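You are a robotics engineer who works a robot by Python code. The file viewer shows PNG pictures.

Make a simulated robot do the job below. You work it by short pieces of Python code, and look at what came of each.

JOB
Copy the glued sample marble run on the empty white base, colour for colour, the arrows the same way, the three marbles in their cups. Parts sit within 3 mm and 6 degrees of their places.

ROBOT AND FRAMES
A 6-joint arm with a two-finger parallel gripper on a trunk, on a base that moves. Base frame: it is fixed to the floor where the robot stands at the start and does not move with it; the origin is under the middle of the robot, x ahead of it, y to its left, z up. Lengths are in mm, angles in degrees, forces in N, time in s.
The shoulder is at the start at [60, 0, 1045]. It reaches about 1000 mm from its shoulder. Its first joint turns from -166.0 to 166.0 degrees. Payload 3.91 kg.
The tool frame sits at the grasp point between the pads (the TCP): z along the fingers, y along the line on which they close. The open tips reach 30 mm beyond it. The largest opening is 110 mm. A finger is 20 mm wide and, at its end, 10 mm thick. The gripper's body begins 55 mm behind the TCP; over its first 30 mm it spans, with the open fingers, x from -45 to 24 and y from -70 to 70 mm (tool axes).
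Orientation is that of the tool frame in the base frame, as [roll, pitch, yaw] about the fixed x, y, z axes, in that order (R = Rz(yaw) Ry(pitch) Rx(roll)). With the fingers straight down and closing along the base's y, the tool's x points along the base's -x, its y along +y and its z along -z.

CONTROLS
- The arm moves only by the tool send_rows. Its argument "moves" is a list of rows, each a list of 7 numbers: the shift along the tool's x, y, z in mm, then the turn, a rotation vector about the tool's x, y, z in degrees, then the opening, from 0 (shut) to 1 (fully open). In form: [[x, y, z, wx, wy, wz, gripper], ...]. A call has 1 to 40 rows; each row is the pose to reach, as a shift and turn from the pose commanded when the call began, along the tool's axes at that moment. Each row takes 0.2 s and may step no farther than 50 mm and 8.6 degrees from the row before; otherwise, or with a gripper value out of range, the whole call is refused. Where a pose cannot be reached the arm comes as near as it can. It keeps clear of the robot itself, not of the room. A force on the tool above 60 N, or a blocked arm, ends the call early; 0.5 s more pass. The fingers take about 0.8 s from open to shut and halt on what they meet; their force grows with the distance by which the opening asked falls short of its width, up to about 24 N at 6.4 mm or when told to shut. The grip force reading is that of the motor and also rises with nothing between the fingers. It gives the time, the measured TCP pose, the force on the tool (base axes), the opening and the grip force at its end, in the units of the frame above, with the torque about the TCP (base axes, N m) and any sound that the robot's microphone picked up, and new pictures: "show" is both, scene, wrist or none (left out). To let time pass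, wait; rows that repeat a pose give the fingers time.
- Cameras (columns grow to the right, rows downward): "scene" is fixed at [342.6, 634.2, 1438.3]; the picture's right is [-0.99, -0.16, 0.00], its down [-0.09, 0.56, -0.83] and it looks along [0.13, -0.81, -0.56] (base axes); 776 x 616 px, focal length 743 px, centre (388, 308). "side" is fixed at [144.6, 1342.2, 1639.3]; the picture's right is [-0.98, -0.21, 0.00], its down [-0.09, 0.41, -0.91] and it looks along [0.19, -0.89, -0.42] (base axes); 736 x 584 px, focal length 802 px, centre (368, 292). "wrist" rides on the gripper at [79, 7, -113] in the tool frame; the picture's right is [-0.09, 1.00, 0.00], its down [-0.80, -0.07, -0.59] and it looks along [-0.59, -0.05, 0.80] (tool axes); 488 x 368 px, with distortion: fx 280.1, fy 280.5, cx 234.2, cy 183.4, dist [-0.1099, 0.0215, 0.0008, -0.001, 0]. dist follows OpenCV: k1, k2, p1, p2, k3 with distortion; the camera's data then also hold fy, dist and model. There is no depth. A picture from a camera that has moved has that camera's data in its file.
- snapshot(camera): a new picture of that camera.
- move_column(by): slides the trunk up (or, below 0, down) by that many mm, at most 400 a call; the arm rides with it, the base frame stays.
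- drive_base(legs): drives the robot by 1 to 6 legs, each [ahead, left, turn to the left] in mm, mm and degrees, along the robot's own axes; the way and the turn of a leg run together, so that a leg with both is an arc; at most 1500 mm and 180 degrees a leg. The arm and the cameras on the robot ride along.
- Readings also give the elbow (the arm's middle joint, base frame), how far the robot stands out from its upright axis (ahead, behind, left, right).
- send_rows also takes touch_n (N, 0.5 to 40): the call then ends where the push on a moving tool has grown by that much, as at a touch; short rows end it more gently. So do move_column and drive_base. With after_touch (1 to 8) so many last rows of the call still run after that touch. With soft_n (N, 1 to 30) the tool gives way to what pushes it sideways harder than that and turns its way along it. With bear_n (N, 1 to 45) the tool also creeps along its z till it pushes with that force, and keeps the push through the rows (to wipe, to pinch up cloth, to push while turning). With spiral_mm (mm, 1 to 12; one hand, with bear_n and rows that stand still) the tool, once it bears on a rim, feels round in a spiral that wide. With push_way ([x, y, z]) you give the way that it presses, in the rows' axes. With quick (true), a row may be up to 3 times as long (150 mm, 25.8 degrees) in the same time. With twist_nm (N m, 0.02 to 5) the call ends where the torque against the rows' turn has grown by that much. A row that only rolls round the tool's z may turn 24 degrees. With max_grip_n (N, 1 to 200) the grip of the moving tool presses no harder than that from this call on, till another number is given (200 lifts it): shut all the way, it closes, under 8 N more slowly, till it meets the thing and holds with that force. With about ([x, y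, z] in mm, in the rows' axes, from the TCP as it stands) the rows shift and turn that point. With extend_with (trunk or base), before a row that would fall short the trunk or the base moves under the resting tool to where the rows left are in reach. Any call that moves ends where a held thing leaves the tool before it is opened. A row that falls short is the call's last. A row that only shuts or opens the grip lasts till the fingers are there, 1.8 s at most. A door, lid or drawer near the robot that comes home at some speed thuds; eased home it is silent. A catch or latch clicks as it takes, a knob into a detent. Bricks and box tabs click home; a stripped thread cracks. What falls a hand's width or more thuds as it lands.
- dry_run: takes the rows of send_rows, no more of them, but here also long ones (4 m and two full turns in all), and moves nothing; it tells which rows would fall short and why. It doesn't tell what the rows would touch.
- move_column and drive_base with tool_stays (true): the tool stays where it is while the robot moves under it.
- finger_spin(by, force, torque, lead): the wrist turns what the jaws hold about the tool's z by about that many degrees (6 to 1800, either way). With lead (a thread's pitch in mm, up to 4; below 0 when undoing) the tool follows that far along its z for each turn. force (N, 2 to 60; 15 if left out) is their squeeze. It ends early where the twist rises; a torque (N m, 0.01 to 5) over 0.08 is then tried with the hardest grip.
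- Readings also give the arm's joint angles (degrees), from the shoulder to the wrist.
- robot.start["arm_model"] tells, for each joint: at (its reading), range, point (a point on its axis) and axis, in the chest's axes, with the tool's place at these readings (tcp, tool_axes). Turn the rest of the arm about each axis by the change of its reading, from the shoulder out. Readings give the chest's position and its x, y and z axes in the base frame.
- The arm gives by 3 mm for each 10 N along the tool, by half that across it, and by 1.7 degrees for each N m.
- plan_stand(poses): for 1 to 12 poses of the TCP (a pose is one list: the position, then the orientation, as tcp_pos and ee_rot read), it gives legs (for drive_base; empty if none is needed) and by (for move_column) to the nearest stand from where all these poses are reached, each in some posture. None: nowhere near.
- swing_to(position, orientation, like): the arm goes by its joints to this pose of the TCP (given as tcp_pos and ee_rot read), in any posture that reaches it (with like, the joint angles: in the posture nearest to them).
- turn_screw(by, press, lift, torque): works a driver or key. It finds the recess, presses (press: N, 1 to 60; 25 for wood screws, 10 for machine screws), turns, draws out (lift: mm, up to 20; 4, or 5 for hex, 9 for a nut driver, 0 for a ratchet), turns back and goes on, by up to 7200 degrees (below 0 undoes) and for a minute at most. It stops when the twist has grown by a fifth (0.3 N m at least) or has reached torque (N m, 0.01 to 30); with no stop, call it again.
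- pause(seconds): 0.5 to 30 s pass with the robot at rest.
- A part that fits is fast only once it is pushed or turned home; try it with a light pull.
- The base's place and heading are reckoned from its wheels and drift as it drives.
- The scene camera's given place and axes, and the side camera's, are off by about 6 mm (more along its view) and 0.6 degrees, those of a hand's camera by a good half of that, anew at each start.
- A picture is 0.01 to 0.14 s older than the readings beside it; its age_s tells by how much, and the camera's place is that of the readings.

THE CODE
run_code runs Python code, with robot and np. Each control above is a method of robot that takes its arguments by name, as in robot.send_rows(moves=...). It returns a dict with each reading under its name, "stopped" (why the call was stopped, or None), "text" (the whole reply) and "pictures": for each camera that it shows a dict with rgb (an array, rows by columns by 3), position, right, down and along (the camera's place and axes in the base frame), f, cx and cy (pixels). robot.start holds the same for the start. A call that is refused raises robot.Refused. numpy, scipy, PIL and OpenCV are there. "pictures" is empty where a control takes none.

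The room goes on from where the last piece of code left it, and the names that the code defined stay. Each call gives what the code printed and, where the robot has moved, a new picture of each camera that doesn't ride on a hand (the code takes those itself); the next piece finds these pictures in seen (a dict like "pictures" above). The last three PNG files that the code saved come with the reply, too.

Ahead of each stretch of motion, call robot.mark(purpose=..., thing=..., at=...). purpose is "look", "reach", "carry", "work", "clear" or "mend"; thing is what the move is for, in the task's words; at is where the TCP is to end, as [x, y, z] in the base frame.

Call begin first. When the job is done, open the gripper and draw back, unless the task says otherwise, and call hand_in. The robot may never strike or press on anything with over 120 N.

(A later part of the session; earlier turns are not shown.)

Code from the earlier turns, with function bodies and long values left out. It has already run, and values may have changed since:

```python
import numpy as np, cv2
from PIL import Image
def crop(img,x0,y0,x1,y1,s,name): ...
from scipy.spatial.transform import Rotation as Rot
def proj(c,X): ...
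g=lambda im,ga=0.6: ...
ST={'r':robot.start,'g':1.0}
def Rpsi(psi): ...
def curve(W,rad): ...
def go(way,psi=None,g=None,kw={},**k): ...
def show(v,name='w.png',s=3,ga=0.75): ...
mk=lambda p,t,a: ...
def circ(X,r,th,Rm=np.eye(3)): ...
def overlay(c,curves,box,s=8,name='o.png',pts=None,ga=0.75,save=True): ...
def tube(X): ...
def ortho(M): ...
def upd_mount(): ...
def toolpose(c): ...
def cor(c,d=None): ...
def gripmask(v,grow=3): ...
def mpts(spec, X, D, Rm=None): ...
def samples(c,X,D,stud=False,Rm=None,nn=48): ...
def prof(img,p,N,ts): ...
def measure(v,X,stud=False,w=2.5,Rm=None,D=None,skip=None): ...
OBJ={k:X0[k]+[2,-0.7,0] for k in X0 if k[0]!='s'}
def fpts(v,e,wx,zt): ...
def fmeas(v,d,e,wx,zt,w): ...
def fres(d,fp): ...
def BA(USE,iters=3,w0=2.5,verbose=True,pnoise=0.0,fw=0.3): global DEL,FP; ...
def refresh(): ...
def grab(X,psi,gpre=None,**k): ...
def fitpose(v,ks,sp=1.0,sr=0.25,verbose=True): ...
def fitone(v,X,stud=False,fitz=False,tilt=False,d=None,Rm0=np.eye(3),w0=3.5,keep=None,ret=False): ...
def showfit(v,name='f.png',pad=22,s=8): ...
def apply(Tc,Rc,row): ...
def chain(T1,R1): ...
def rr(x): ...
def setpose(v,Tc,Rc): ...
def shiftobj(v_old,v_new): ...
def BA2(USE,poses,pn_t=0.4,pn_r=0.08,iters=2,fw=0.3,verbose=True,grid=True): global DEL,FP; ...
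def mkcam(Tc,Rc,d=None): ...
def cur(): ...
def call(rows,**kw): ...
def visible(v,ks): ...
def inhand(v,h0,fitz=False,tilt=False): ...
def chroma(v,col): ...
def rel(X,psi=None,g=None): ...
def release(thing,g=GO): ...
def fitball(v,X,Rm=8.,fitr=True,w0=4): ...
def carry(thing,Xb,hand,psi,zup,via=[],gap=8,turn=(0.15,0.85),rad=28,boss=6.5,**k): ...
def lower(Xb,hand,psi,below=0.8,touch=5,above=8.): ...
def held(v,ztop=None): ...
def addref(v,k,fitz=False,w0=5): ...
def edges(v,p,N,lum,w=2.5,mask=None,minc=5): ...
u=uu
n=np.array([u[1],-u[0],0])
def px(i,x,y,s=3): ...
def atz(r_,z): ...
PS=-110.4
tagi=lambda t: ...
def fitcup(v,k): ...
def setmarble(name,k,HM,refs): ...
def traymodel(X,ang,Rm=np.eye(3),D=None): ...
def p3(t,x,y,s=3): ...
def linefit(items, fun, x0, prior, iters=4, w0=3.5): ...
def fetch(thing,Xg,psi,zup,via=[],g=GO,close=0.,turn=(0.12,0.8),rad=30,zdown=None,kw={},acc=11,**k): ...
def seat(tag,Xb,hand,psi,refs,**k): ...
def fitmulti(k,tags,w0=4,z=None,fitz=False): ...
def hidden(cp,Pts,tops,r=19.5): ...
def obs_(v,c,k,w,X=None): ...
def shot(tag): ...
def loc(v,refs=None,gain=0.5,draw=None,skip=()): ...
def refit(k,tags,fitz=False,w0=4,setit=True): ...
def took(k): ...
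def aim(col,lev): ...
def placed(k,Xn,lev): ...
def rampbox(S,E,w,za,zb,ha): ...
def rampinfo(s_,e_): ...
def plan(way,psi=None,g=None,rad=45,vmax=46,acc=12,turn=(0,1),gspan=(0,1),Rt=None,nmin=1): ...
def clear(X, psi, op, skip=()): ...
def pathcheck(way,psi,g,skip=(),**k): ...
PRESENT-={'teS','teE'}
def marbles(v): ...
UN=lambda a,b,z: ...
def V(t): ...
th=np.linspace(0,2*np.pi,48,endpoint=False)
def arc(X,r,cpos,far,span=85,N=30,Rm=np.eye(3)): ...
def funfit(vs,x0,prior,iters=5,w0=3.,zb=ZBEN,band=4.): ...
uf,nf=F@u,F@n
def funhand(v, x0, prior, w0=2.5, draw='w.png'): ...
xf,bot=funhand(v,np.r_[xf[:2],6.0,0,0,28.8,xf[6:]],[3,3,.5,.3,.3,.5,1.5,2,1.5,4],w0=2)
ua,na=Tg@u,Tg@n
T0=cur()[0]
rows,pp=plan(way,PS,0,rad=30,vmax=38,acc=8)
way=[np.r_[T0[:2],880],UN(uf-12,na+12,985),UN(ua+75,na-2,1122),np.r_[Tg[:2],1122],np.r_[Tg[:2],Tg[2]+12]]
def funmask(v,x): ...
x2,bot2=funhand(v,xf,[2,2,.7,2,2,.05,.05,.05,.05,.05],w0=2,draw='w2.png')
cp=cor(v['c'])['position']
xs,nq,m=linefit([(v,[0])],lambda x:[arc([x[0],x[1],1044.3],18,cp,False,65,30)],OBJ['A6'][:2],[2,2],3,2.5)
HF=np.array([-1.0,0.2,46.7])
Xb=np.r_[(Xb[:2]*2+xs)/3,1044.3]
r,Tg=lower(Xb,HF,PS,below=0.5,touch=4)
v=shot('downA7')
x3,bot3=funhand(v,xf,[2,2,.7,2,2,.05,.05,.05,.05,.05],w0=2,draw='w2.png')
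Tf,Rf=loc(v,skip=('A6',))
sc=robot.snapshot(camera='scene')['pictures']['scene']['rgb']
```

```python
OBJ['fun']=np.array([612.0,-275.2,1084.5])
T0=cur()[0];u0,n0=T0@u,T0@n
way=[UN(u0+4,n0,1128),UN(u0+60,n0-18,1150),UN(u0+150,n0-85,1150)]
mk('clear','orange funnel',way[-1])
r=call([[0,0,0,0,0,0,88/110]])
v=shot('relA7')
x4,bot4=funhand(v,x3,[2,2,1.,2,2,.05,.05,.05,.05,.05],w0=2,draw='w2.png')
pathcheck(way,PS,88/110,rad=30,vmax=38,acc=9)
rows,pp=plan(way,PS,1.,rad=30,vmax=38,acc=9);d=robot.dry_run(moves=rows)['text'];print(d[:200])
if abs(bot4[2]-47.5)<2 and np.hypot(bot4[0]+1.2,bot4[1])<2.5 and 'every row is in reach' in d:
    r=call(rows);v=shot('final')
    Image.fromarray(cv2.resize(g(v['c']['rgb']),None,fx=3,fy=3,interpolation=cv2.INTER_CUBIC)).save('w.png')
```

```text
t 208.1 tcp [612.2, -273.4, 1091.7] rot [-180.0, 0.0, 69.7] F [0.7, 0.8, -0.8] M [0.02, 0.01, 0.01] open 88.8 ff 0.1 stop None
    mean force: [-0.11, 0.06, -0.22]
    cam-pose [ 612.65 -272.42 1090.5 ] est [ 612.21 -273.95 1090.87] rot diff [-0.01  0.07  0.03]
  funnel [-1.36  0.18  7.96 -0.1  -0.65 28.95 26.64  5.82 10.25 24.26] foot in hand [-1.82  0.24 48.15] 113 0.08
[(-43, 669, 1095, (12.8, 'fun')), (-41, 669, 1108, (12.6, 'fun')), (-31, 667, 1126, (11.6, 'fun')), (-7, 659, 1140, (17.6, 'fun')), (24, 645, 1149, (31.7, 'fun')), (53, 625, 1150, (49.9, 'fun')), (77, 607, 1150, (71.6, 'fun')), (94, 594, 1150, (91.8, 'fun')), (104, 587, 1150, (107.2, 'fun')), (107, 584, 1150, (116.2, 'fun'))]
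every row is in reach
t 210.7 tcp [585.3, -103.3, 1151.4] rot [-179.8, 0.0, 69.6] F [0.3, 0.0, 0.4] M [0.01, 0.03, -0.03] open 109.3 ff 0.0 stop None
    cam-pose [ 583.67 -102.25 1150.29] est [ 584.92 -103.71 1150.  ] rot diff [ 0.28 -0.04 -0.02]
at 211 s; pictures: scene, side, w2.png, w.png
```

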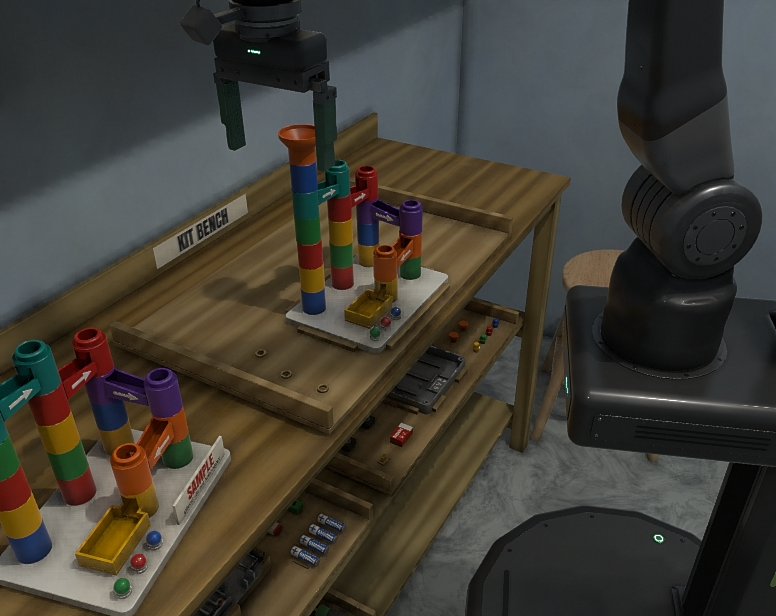

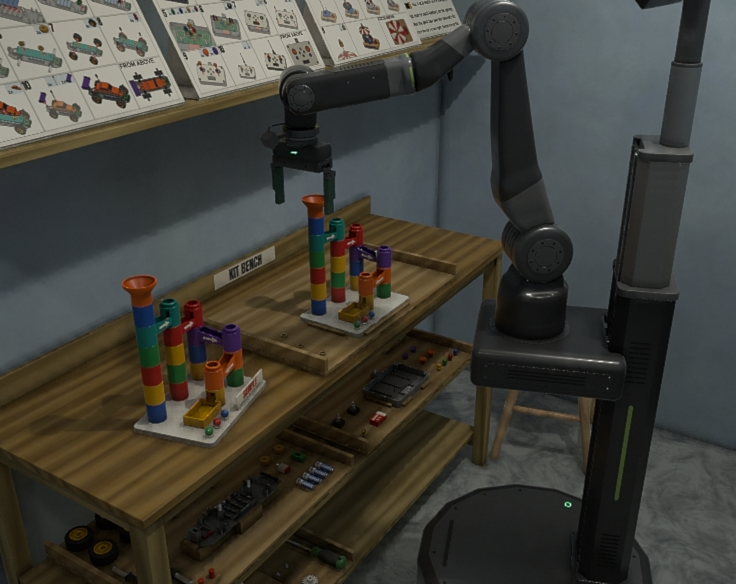

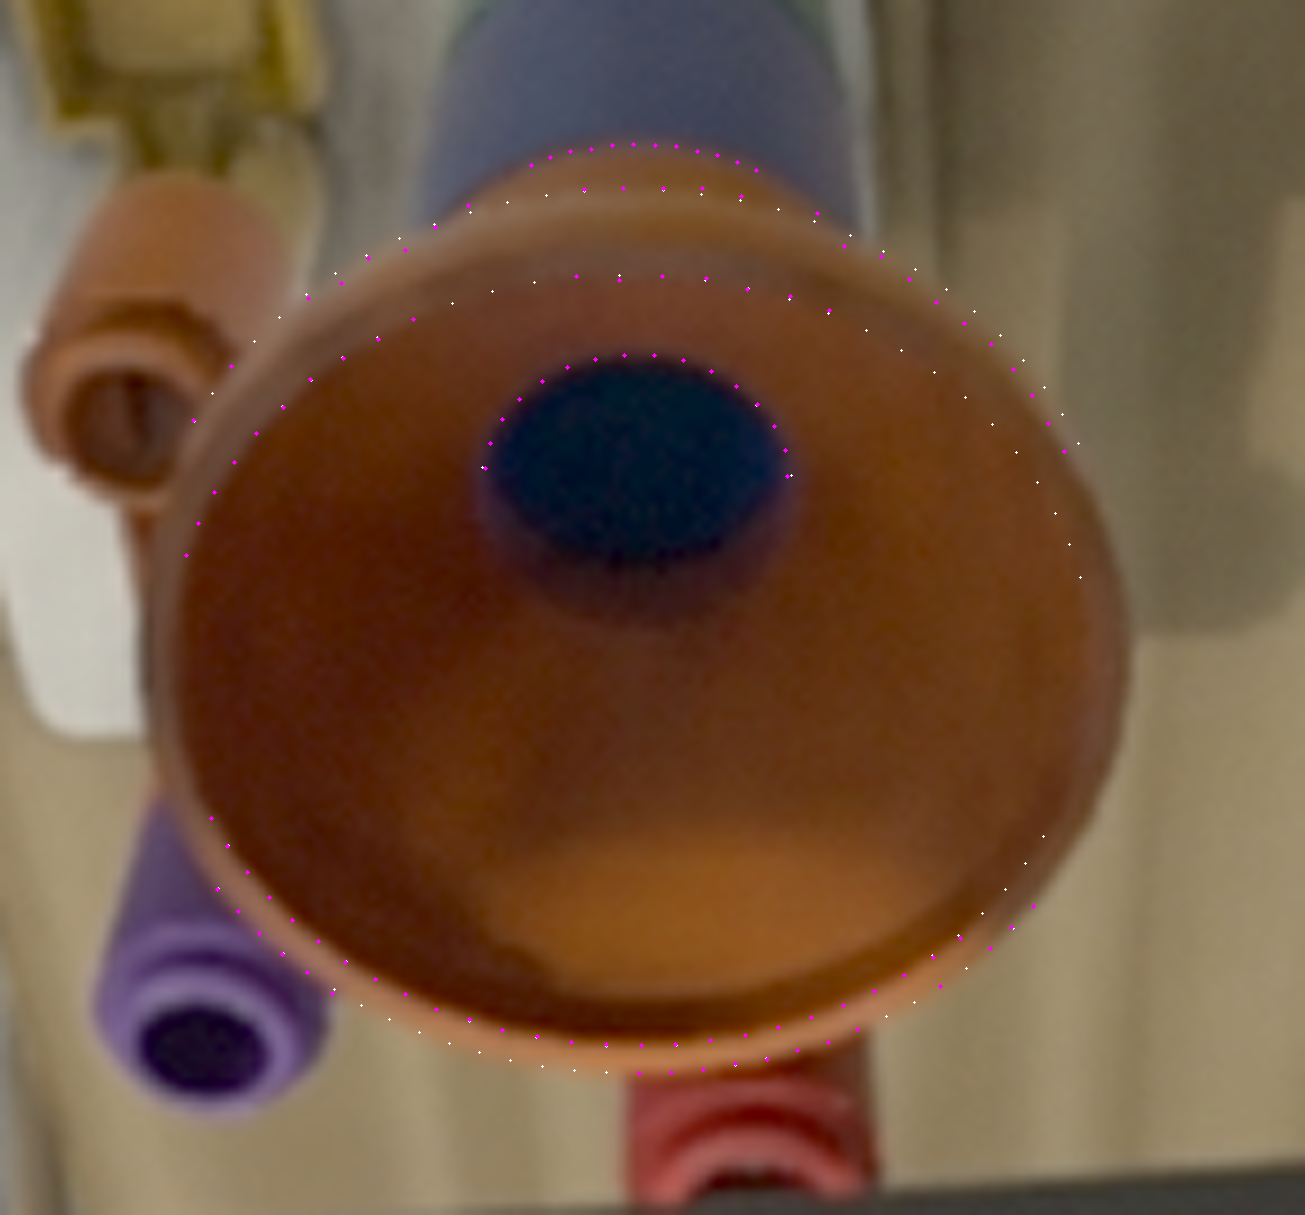

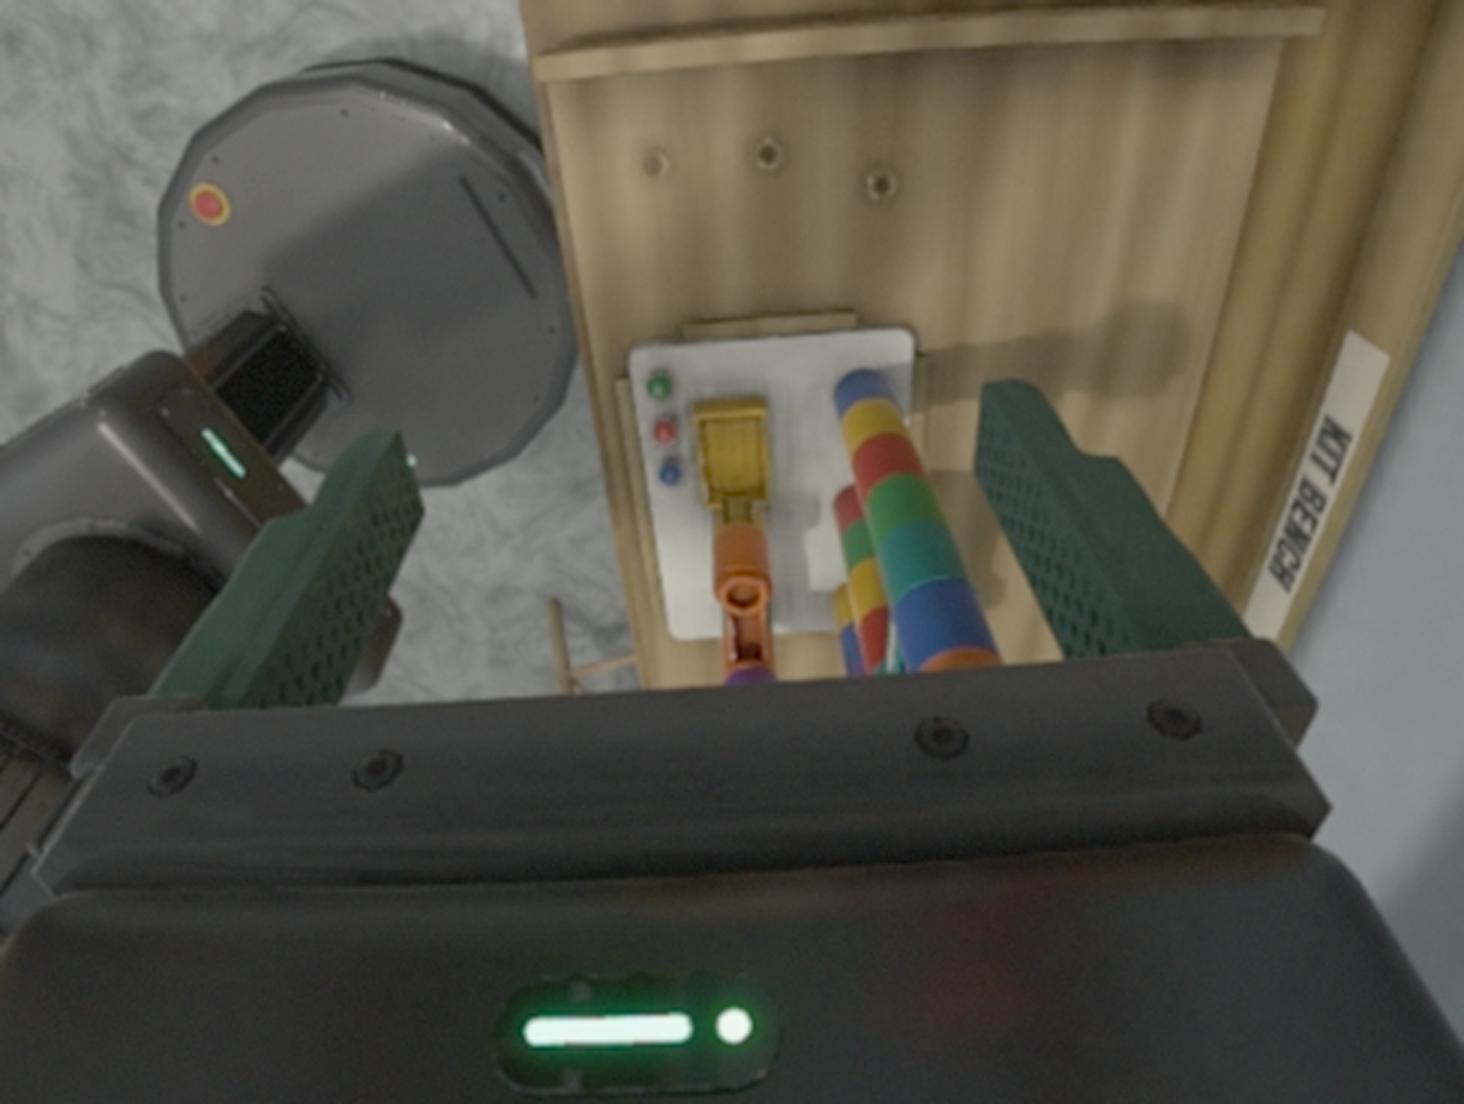

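```python
sc=robot.snapshot(camera='scene')['pictures']['scene']['rgb'];sd=robot.snapshot(camera='side')['pictures']['side']['rgb']
def cr(img,b,H=900):
    a=g(img[b[1]:b[3],b[0]:b[2]]);s=H/a.shape[0];return cv2.resize(a,(int(a.shape[1]*s),H),interpolation=cv2.INTER_CUBIC)
Image.fromarray(np.hstack([cr(sc,(0,315,240,616)),cr(sc,(265,115,460,360))])).save('s.png')
Image.fromarray(np.hstack([cr(sd,(112,268,275,452)),cr(sd,(290,188,418,342))])).save('s2.png')
v=tagi('final');loc(v)
for k in sorted(PRESENT):
    nomxy={'A':(611.85,-274.9),'B':(583.96,-349.92),'C':(555.98,-424.87),'D':(481.04,-396.93),'E':(509.01,-321.97)}[k[0]]
    print(k,(OBJ[k][:2]-nomxy).round(1),end='; ')
print()
for k in ('A1','A2','A3','A4','A6','B1','B2','B3','E1','E2'):
    try: refit(k,['final'],False,False)
    except Exception as e: print(k,e)
try: marbles(v)
except Exception as e: print(e)
```

```text
located [ 585.15 -103.04 1150.84] psi -110.37 tilt [ 0.22 -0.05] vs est [0.23 0.67 0.84] {'A1': (34, 0.12), 'A2': (35, 0.37), 'A3': (36, 0.24), 'A4': (36, 0.4), 'A5': (34, 0.37), 'A6': (31, 0.4), 'B1': (19, 0.25), 'B2': (18, 0.23), 'B3': (19, 0.48), 'B4': (17, 0.28), 'C1': (18, 0.39), 'C2': (13, 0.67), 'D1': (15, 0.29), 'D2': (25, 0.67), 'E1': (30, 0.57), 'E2': (94, 0.46)}
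A1 [ 0.2 -0.3]; A2 [-0.3 -0.5]; A3 [-0.7  0.3]; A4 [ 0.  -0.1]; A5 [0.4 0.3]; A6 [0.4 0. ]; B1 [-0.2  0.1]; B2 [-0.2 -0.3]; B3 [-1.  0.]; B4 [-1.1  0. ]; B5 [0.  0.4]; C1 [-0.7 -0.3]; C2 [-1.  -0.4]; C3 [ 0.3 -0.7]; C4 [-0.2 -0.6]; D1 [ 0.7 -0.3]; D2 [0.7 0.6]; D3 [0.7 0.1]; E1 [-0.2  0.3]; E2 [0.5 0.6]; 
   A1 [ 611.92 -275.29  850.7 ] moved [-0.2 -0.1 -0. ] [34] 0.08
   A2 [ 611.91 -274.86  890.7 ] moved [ 0.4  0.5 -0. ] [36] 0.24
   A3 [ 611.15 -274.79  930.7 ] moved [-0.  -0.2 -0. ] [36] 0.18
   A4 [ 611.89 -275.84  970.7 ] moved [-0.  -0.8 -0. ] [36] 0.3
   A6 [ 611.69 -275.16 1050.8 ] moved [-0.5 -0.3  0. ] [31] 0.26
   B1 [ 584.46 -349.98  850.7 ] moved [ 0.7 -0.2 -0. ] [17] 0.07
   B2 [ 584.04 -350.44  890.7 ] moved [ 0.3 -0.2  0. ] [18] 0.07
   B3 unseen
   E1 [ 510.18 -320.68  850.7 ] moved [ 1.4  1.  -0. ] [34] 1.16
   E2 [ 509.46 -319.99  890.71] moved [-0.1  1.4 -0. ] [97] 0.44
  marbles off [[-0.8, -0.1], [0.3, 1.0], [0.8, 1.4]]
at 211 s; pictures: s.png, s2.png
```

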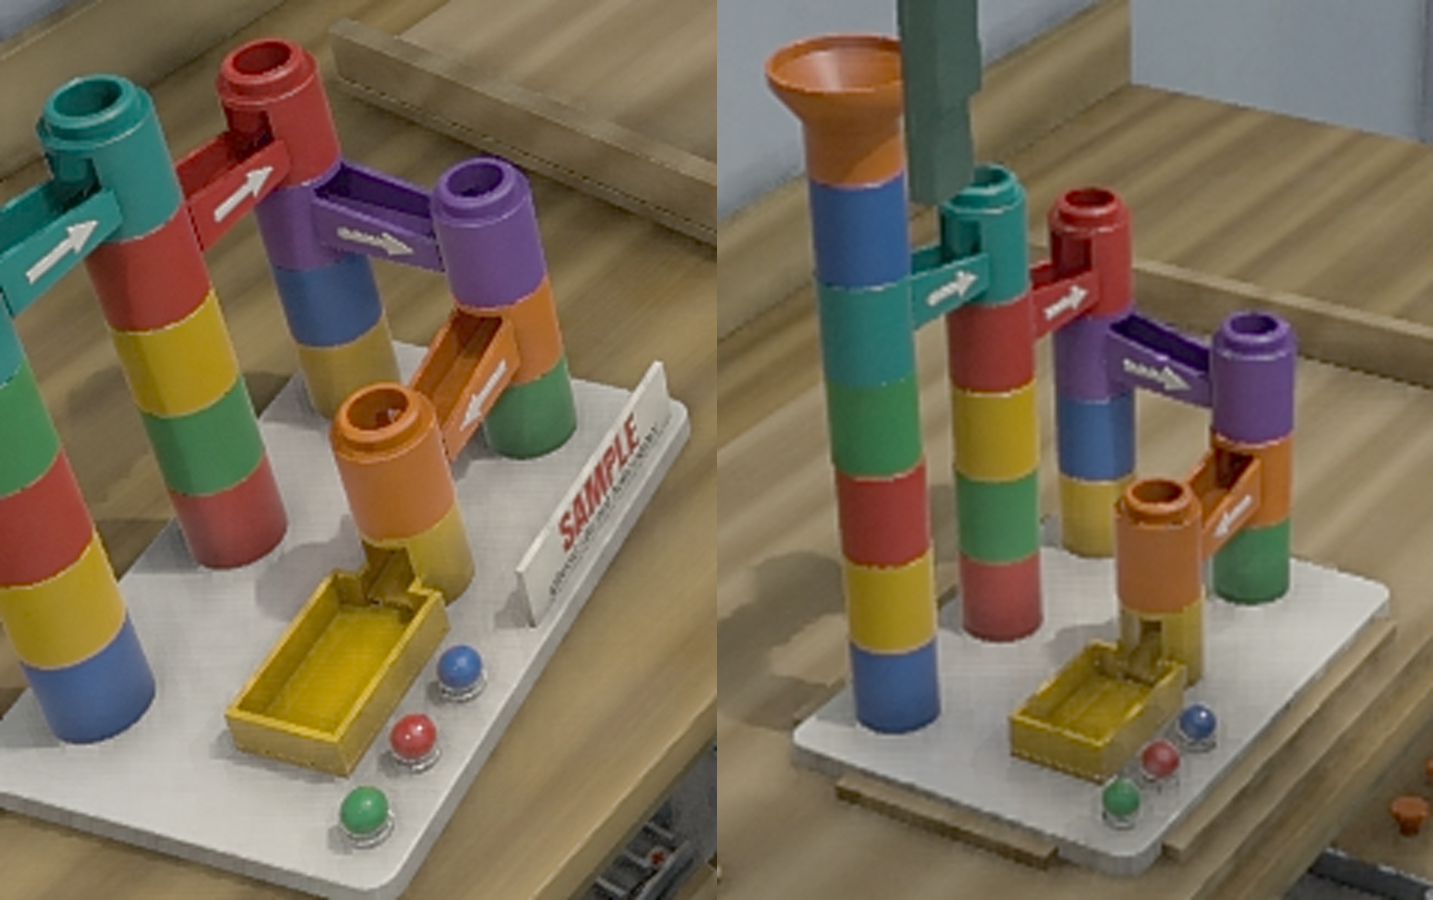

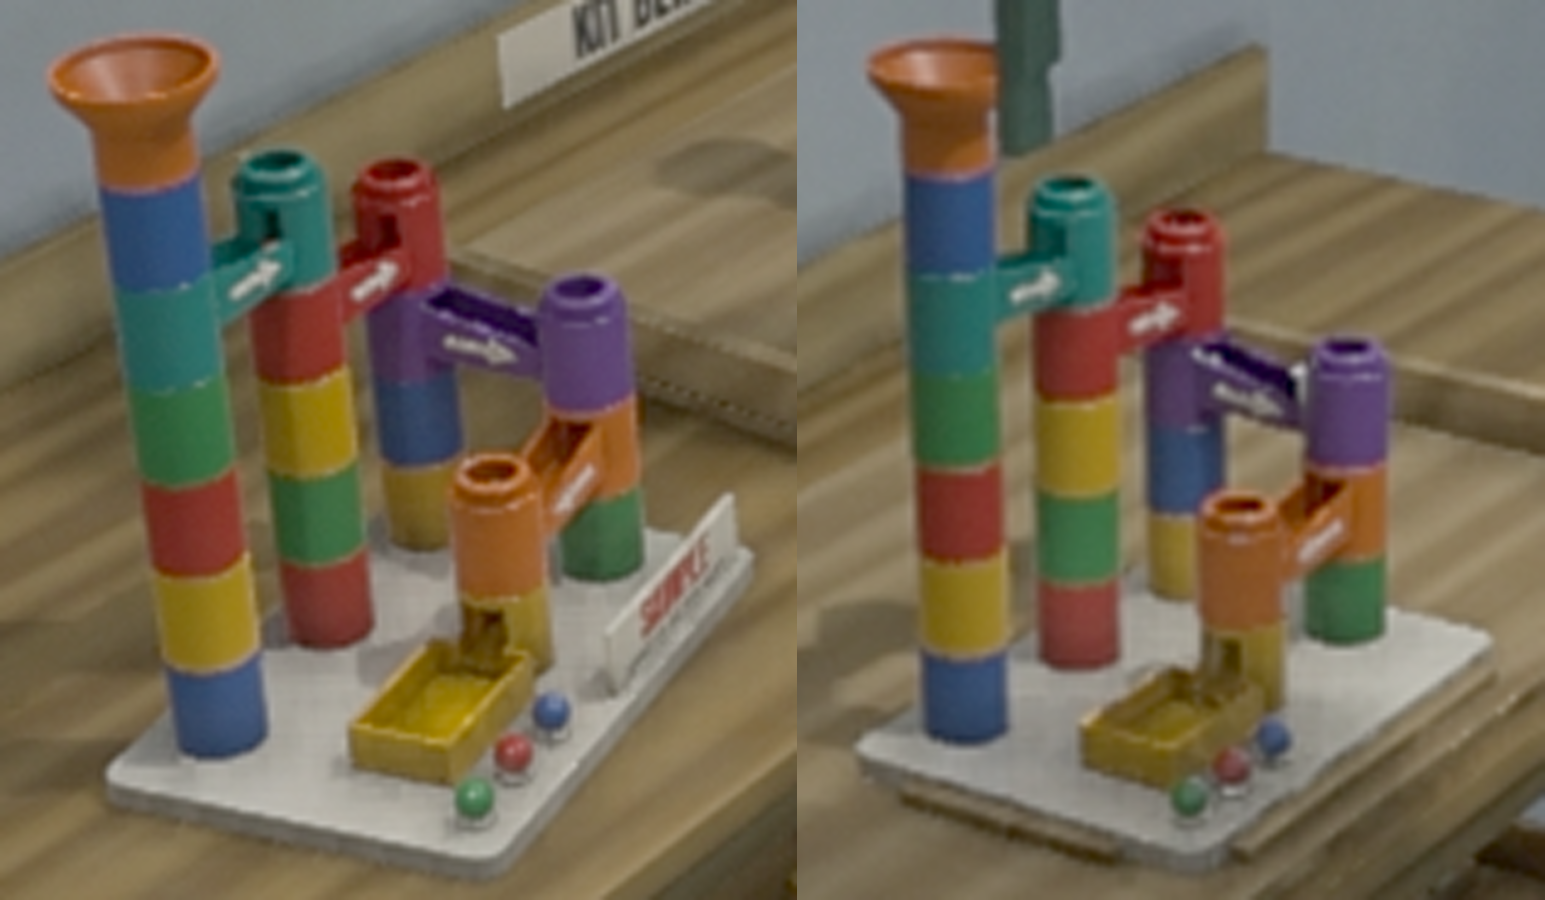

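Request:
hand_in()

```text
Handed in.
```

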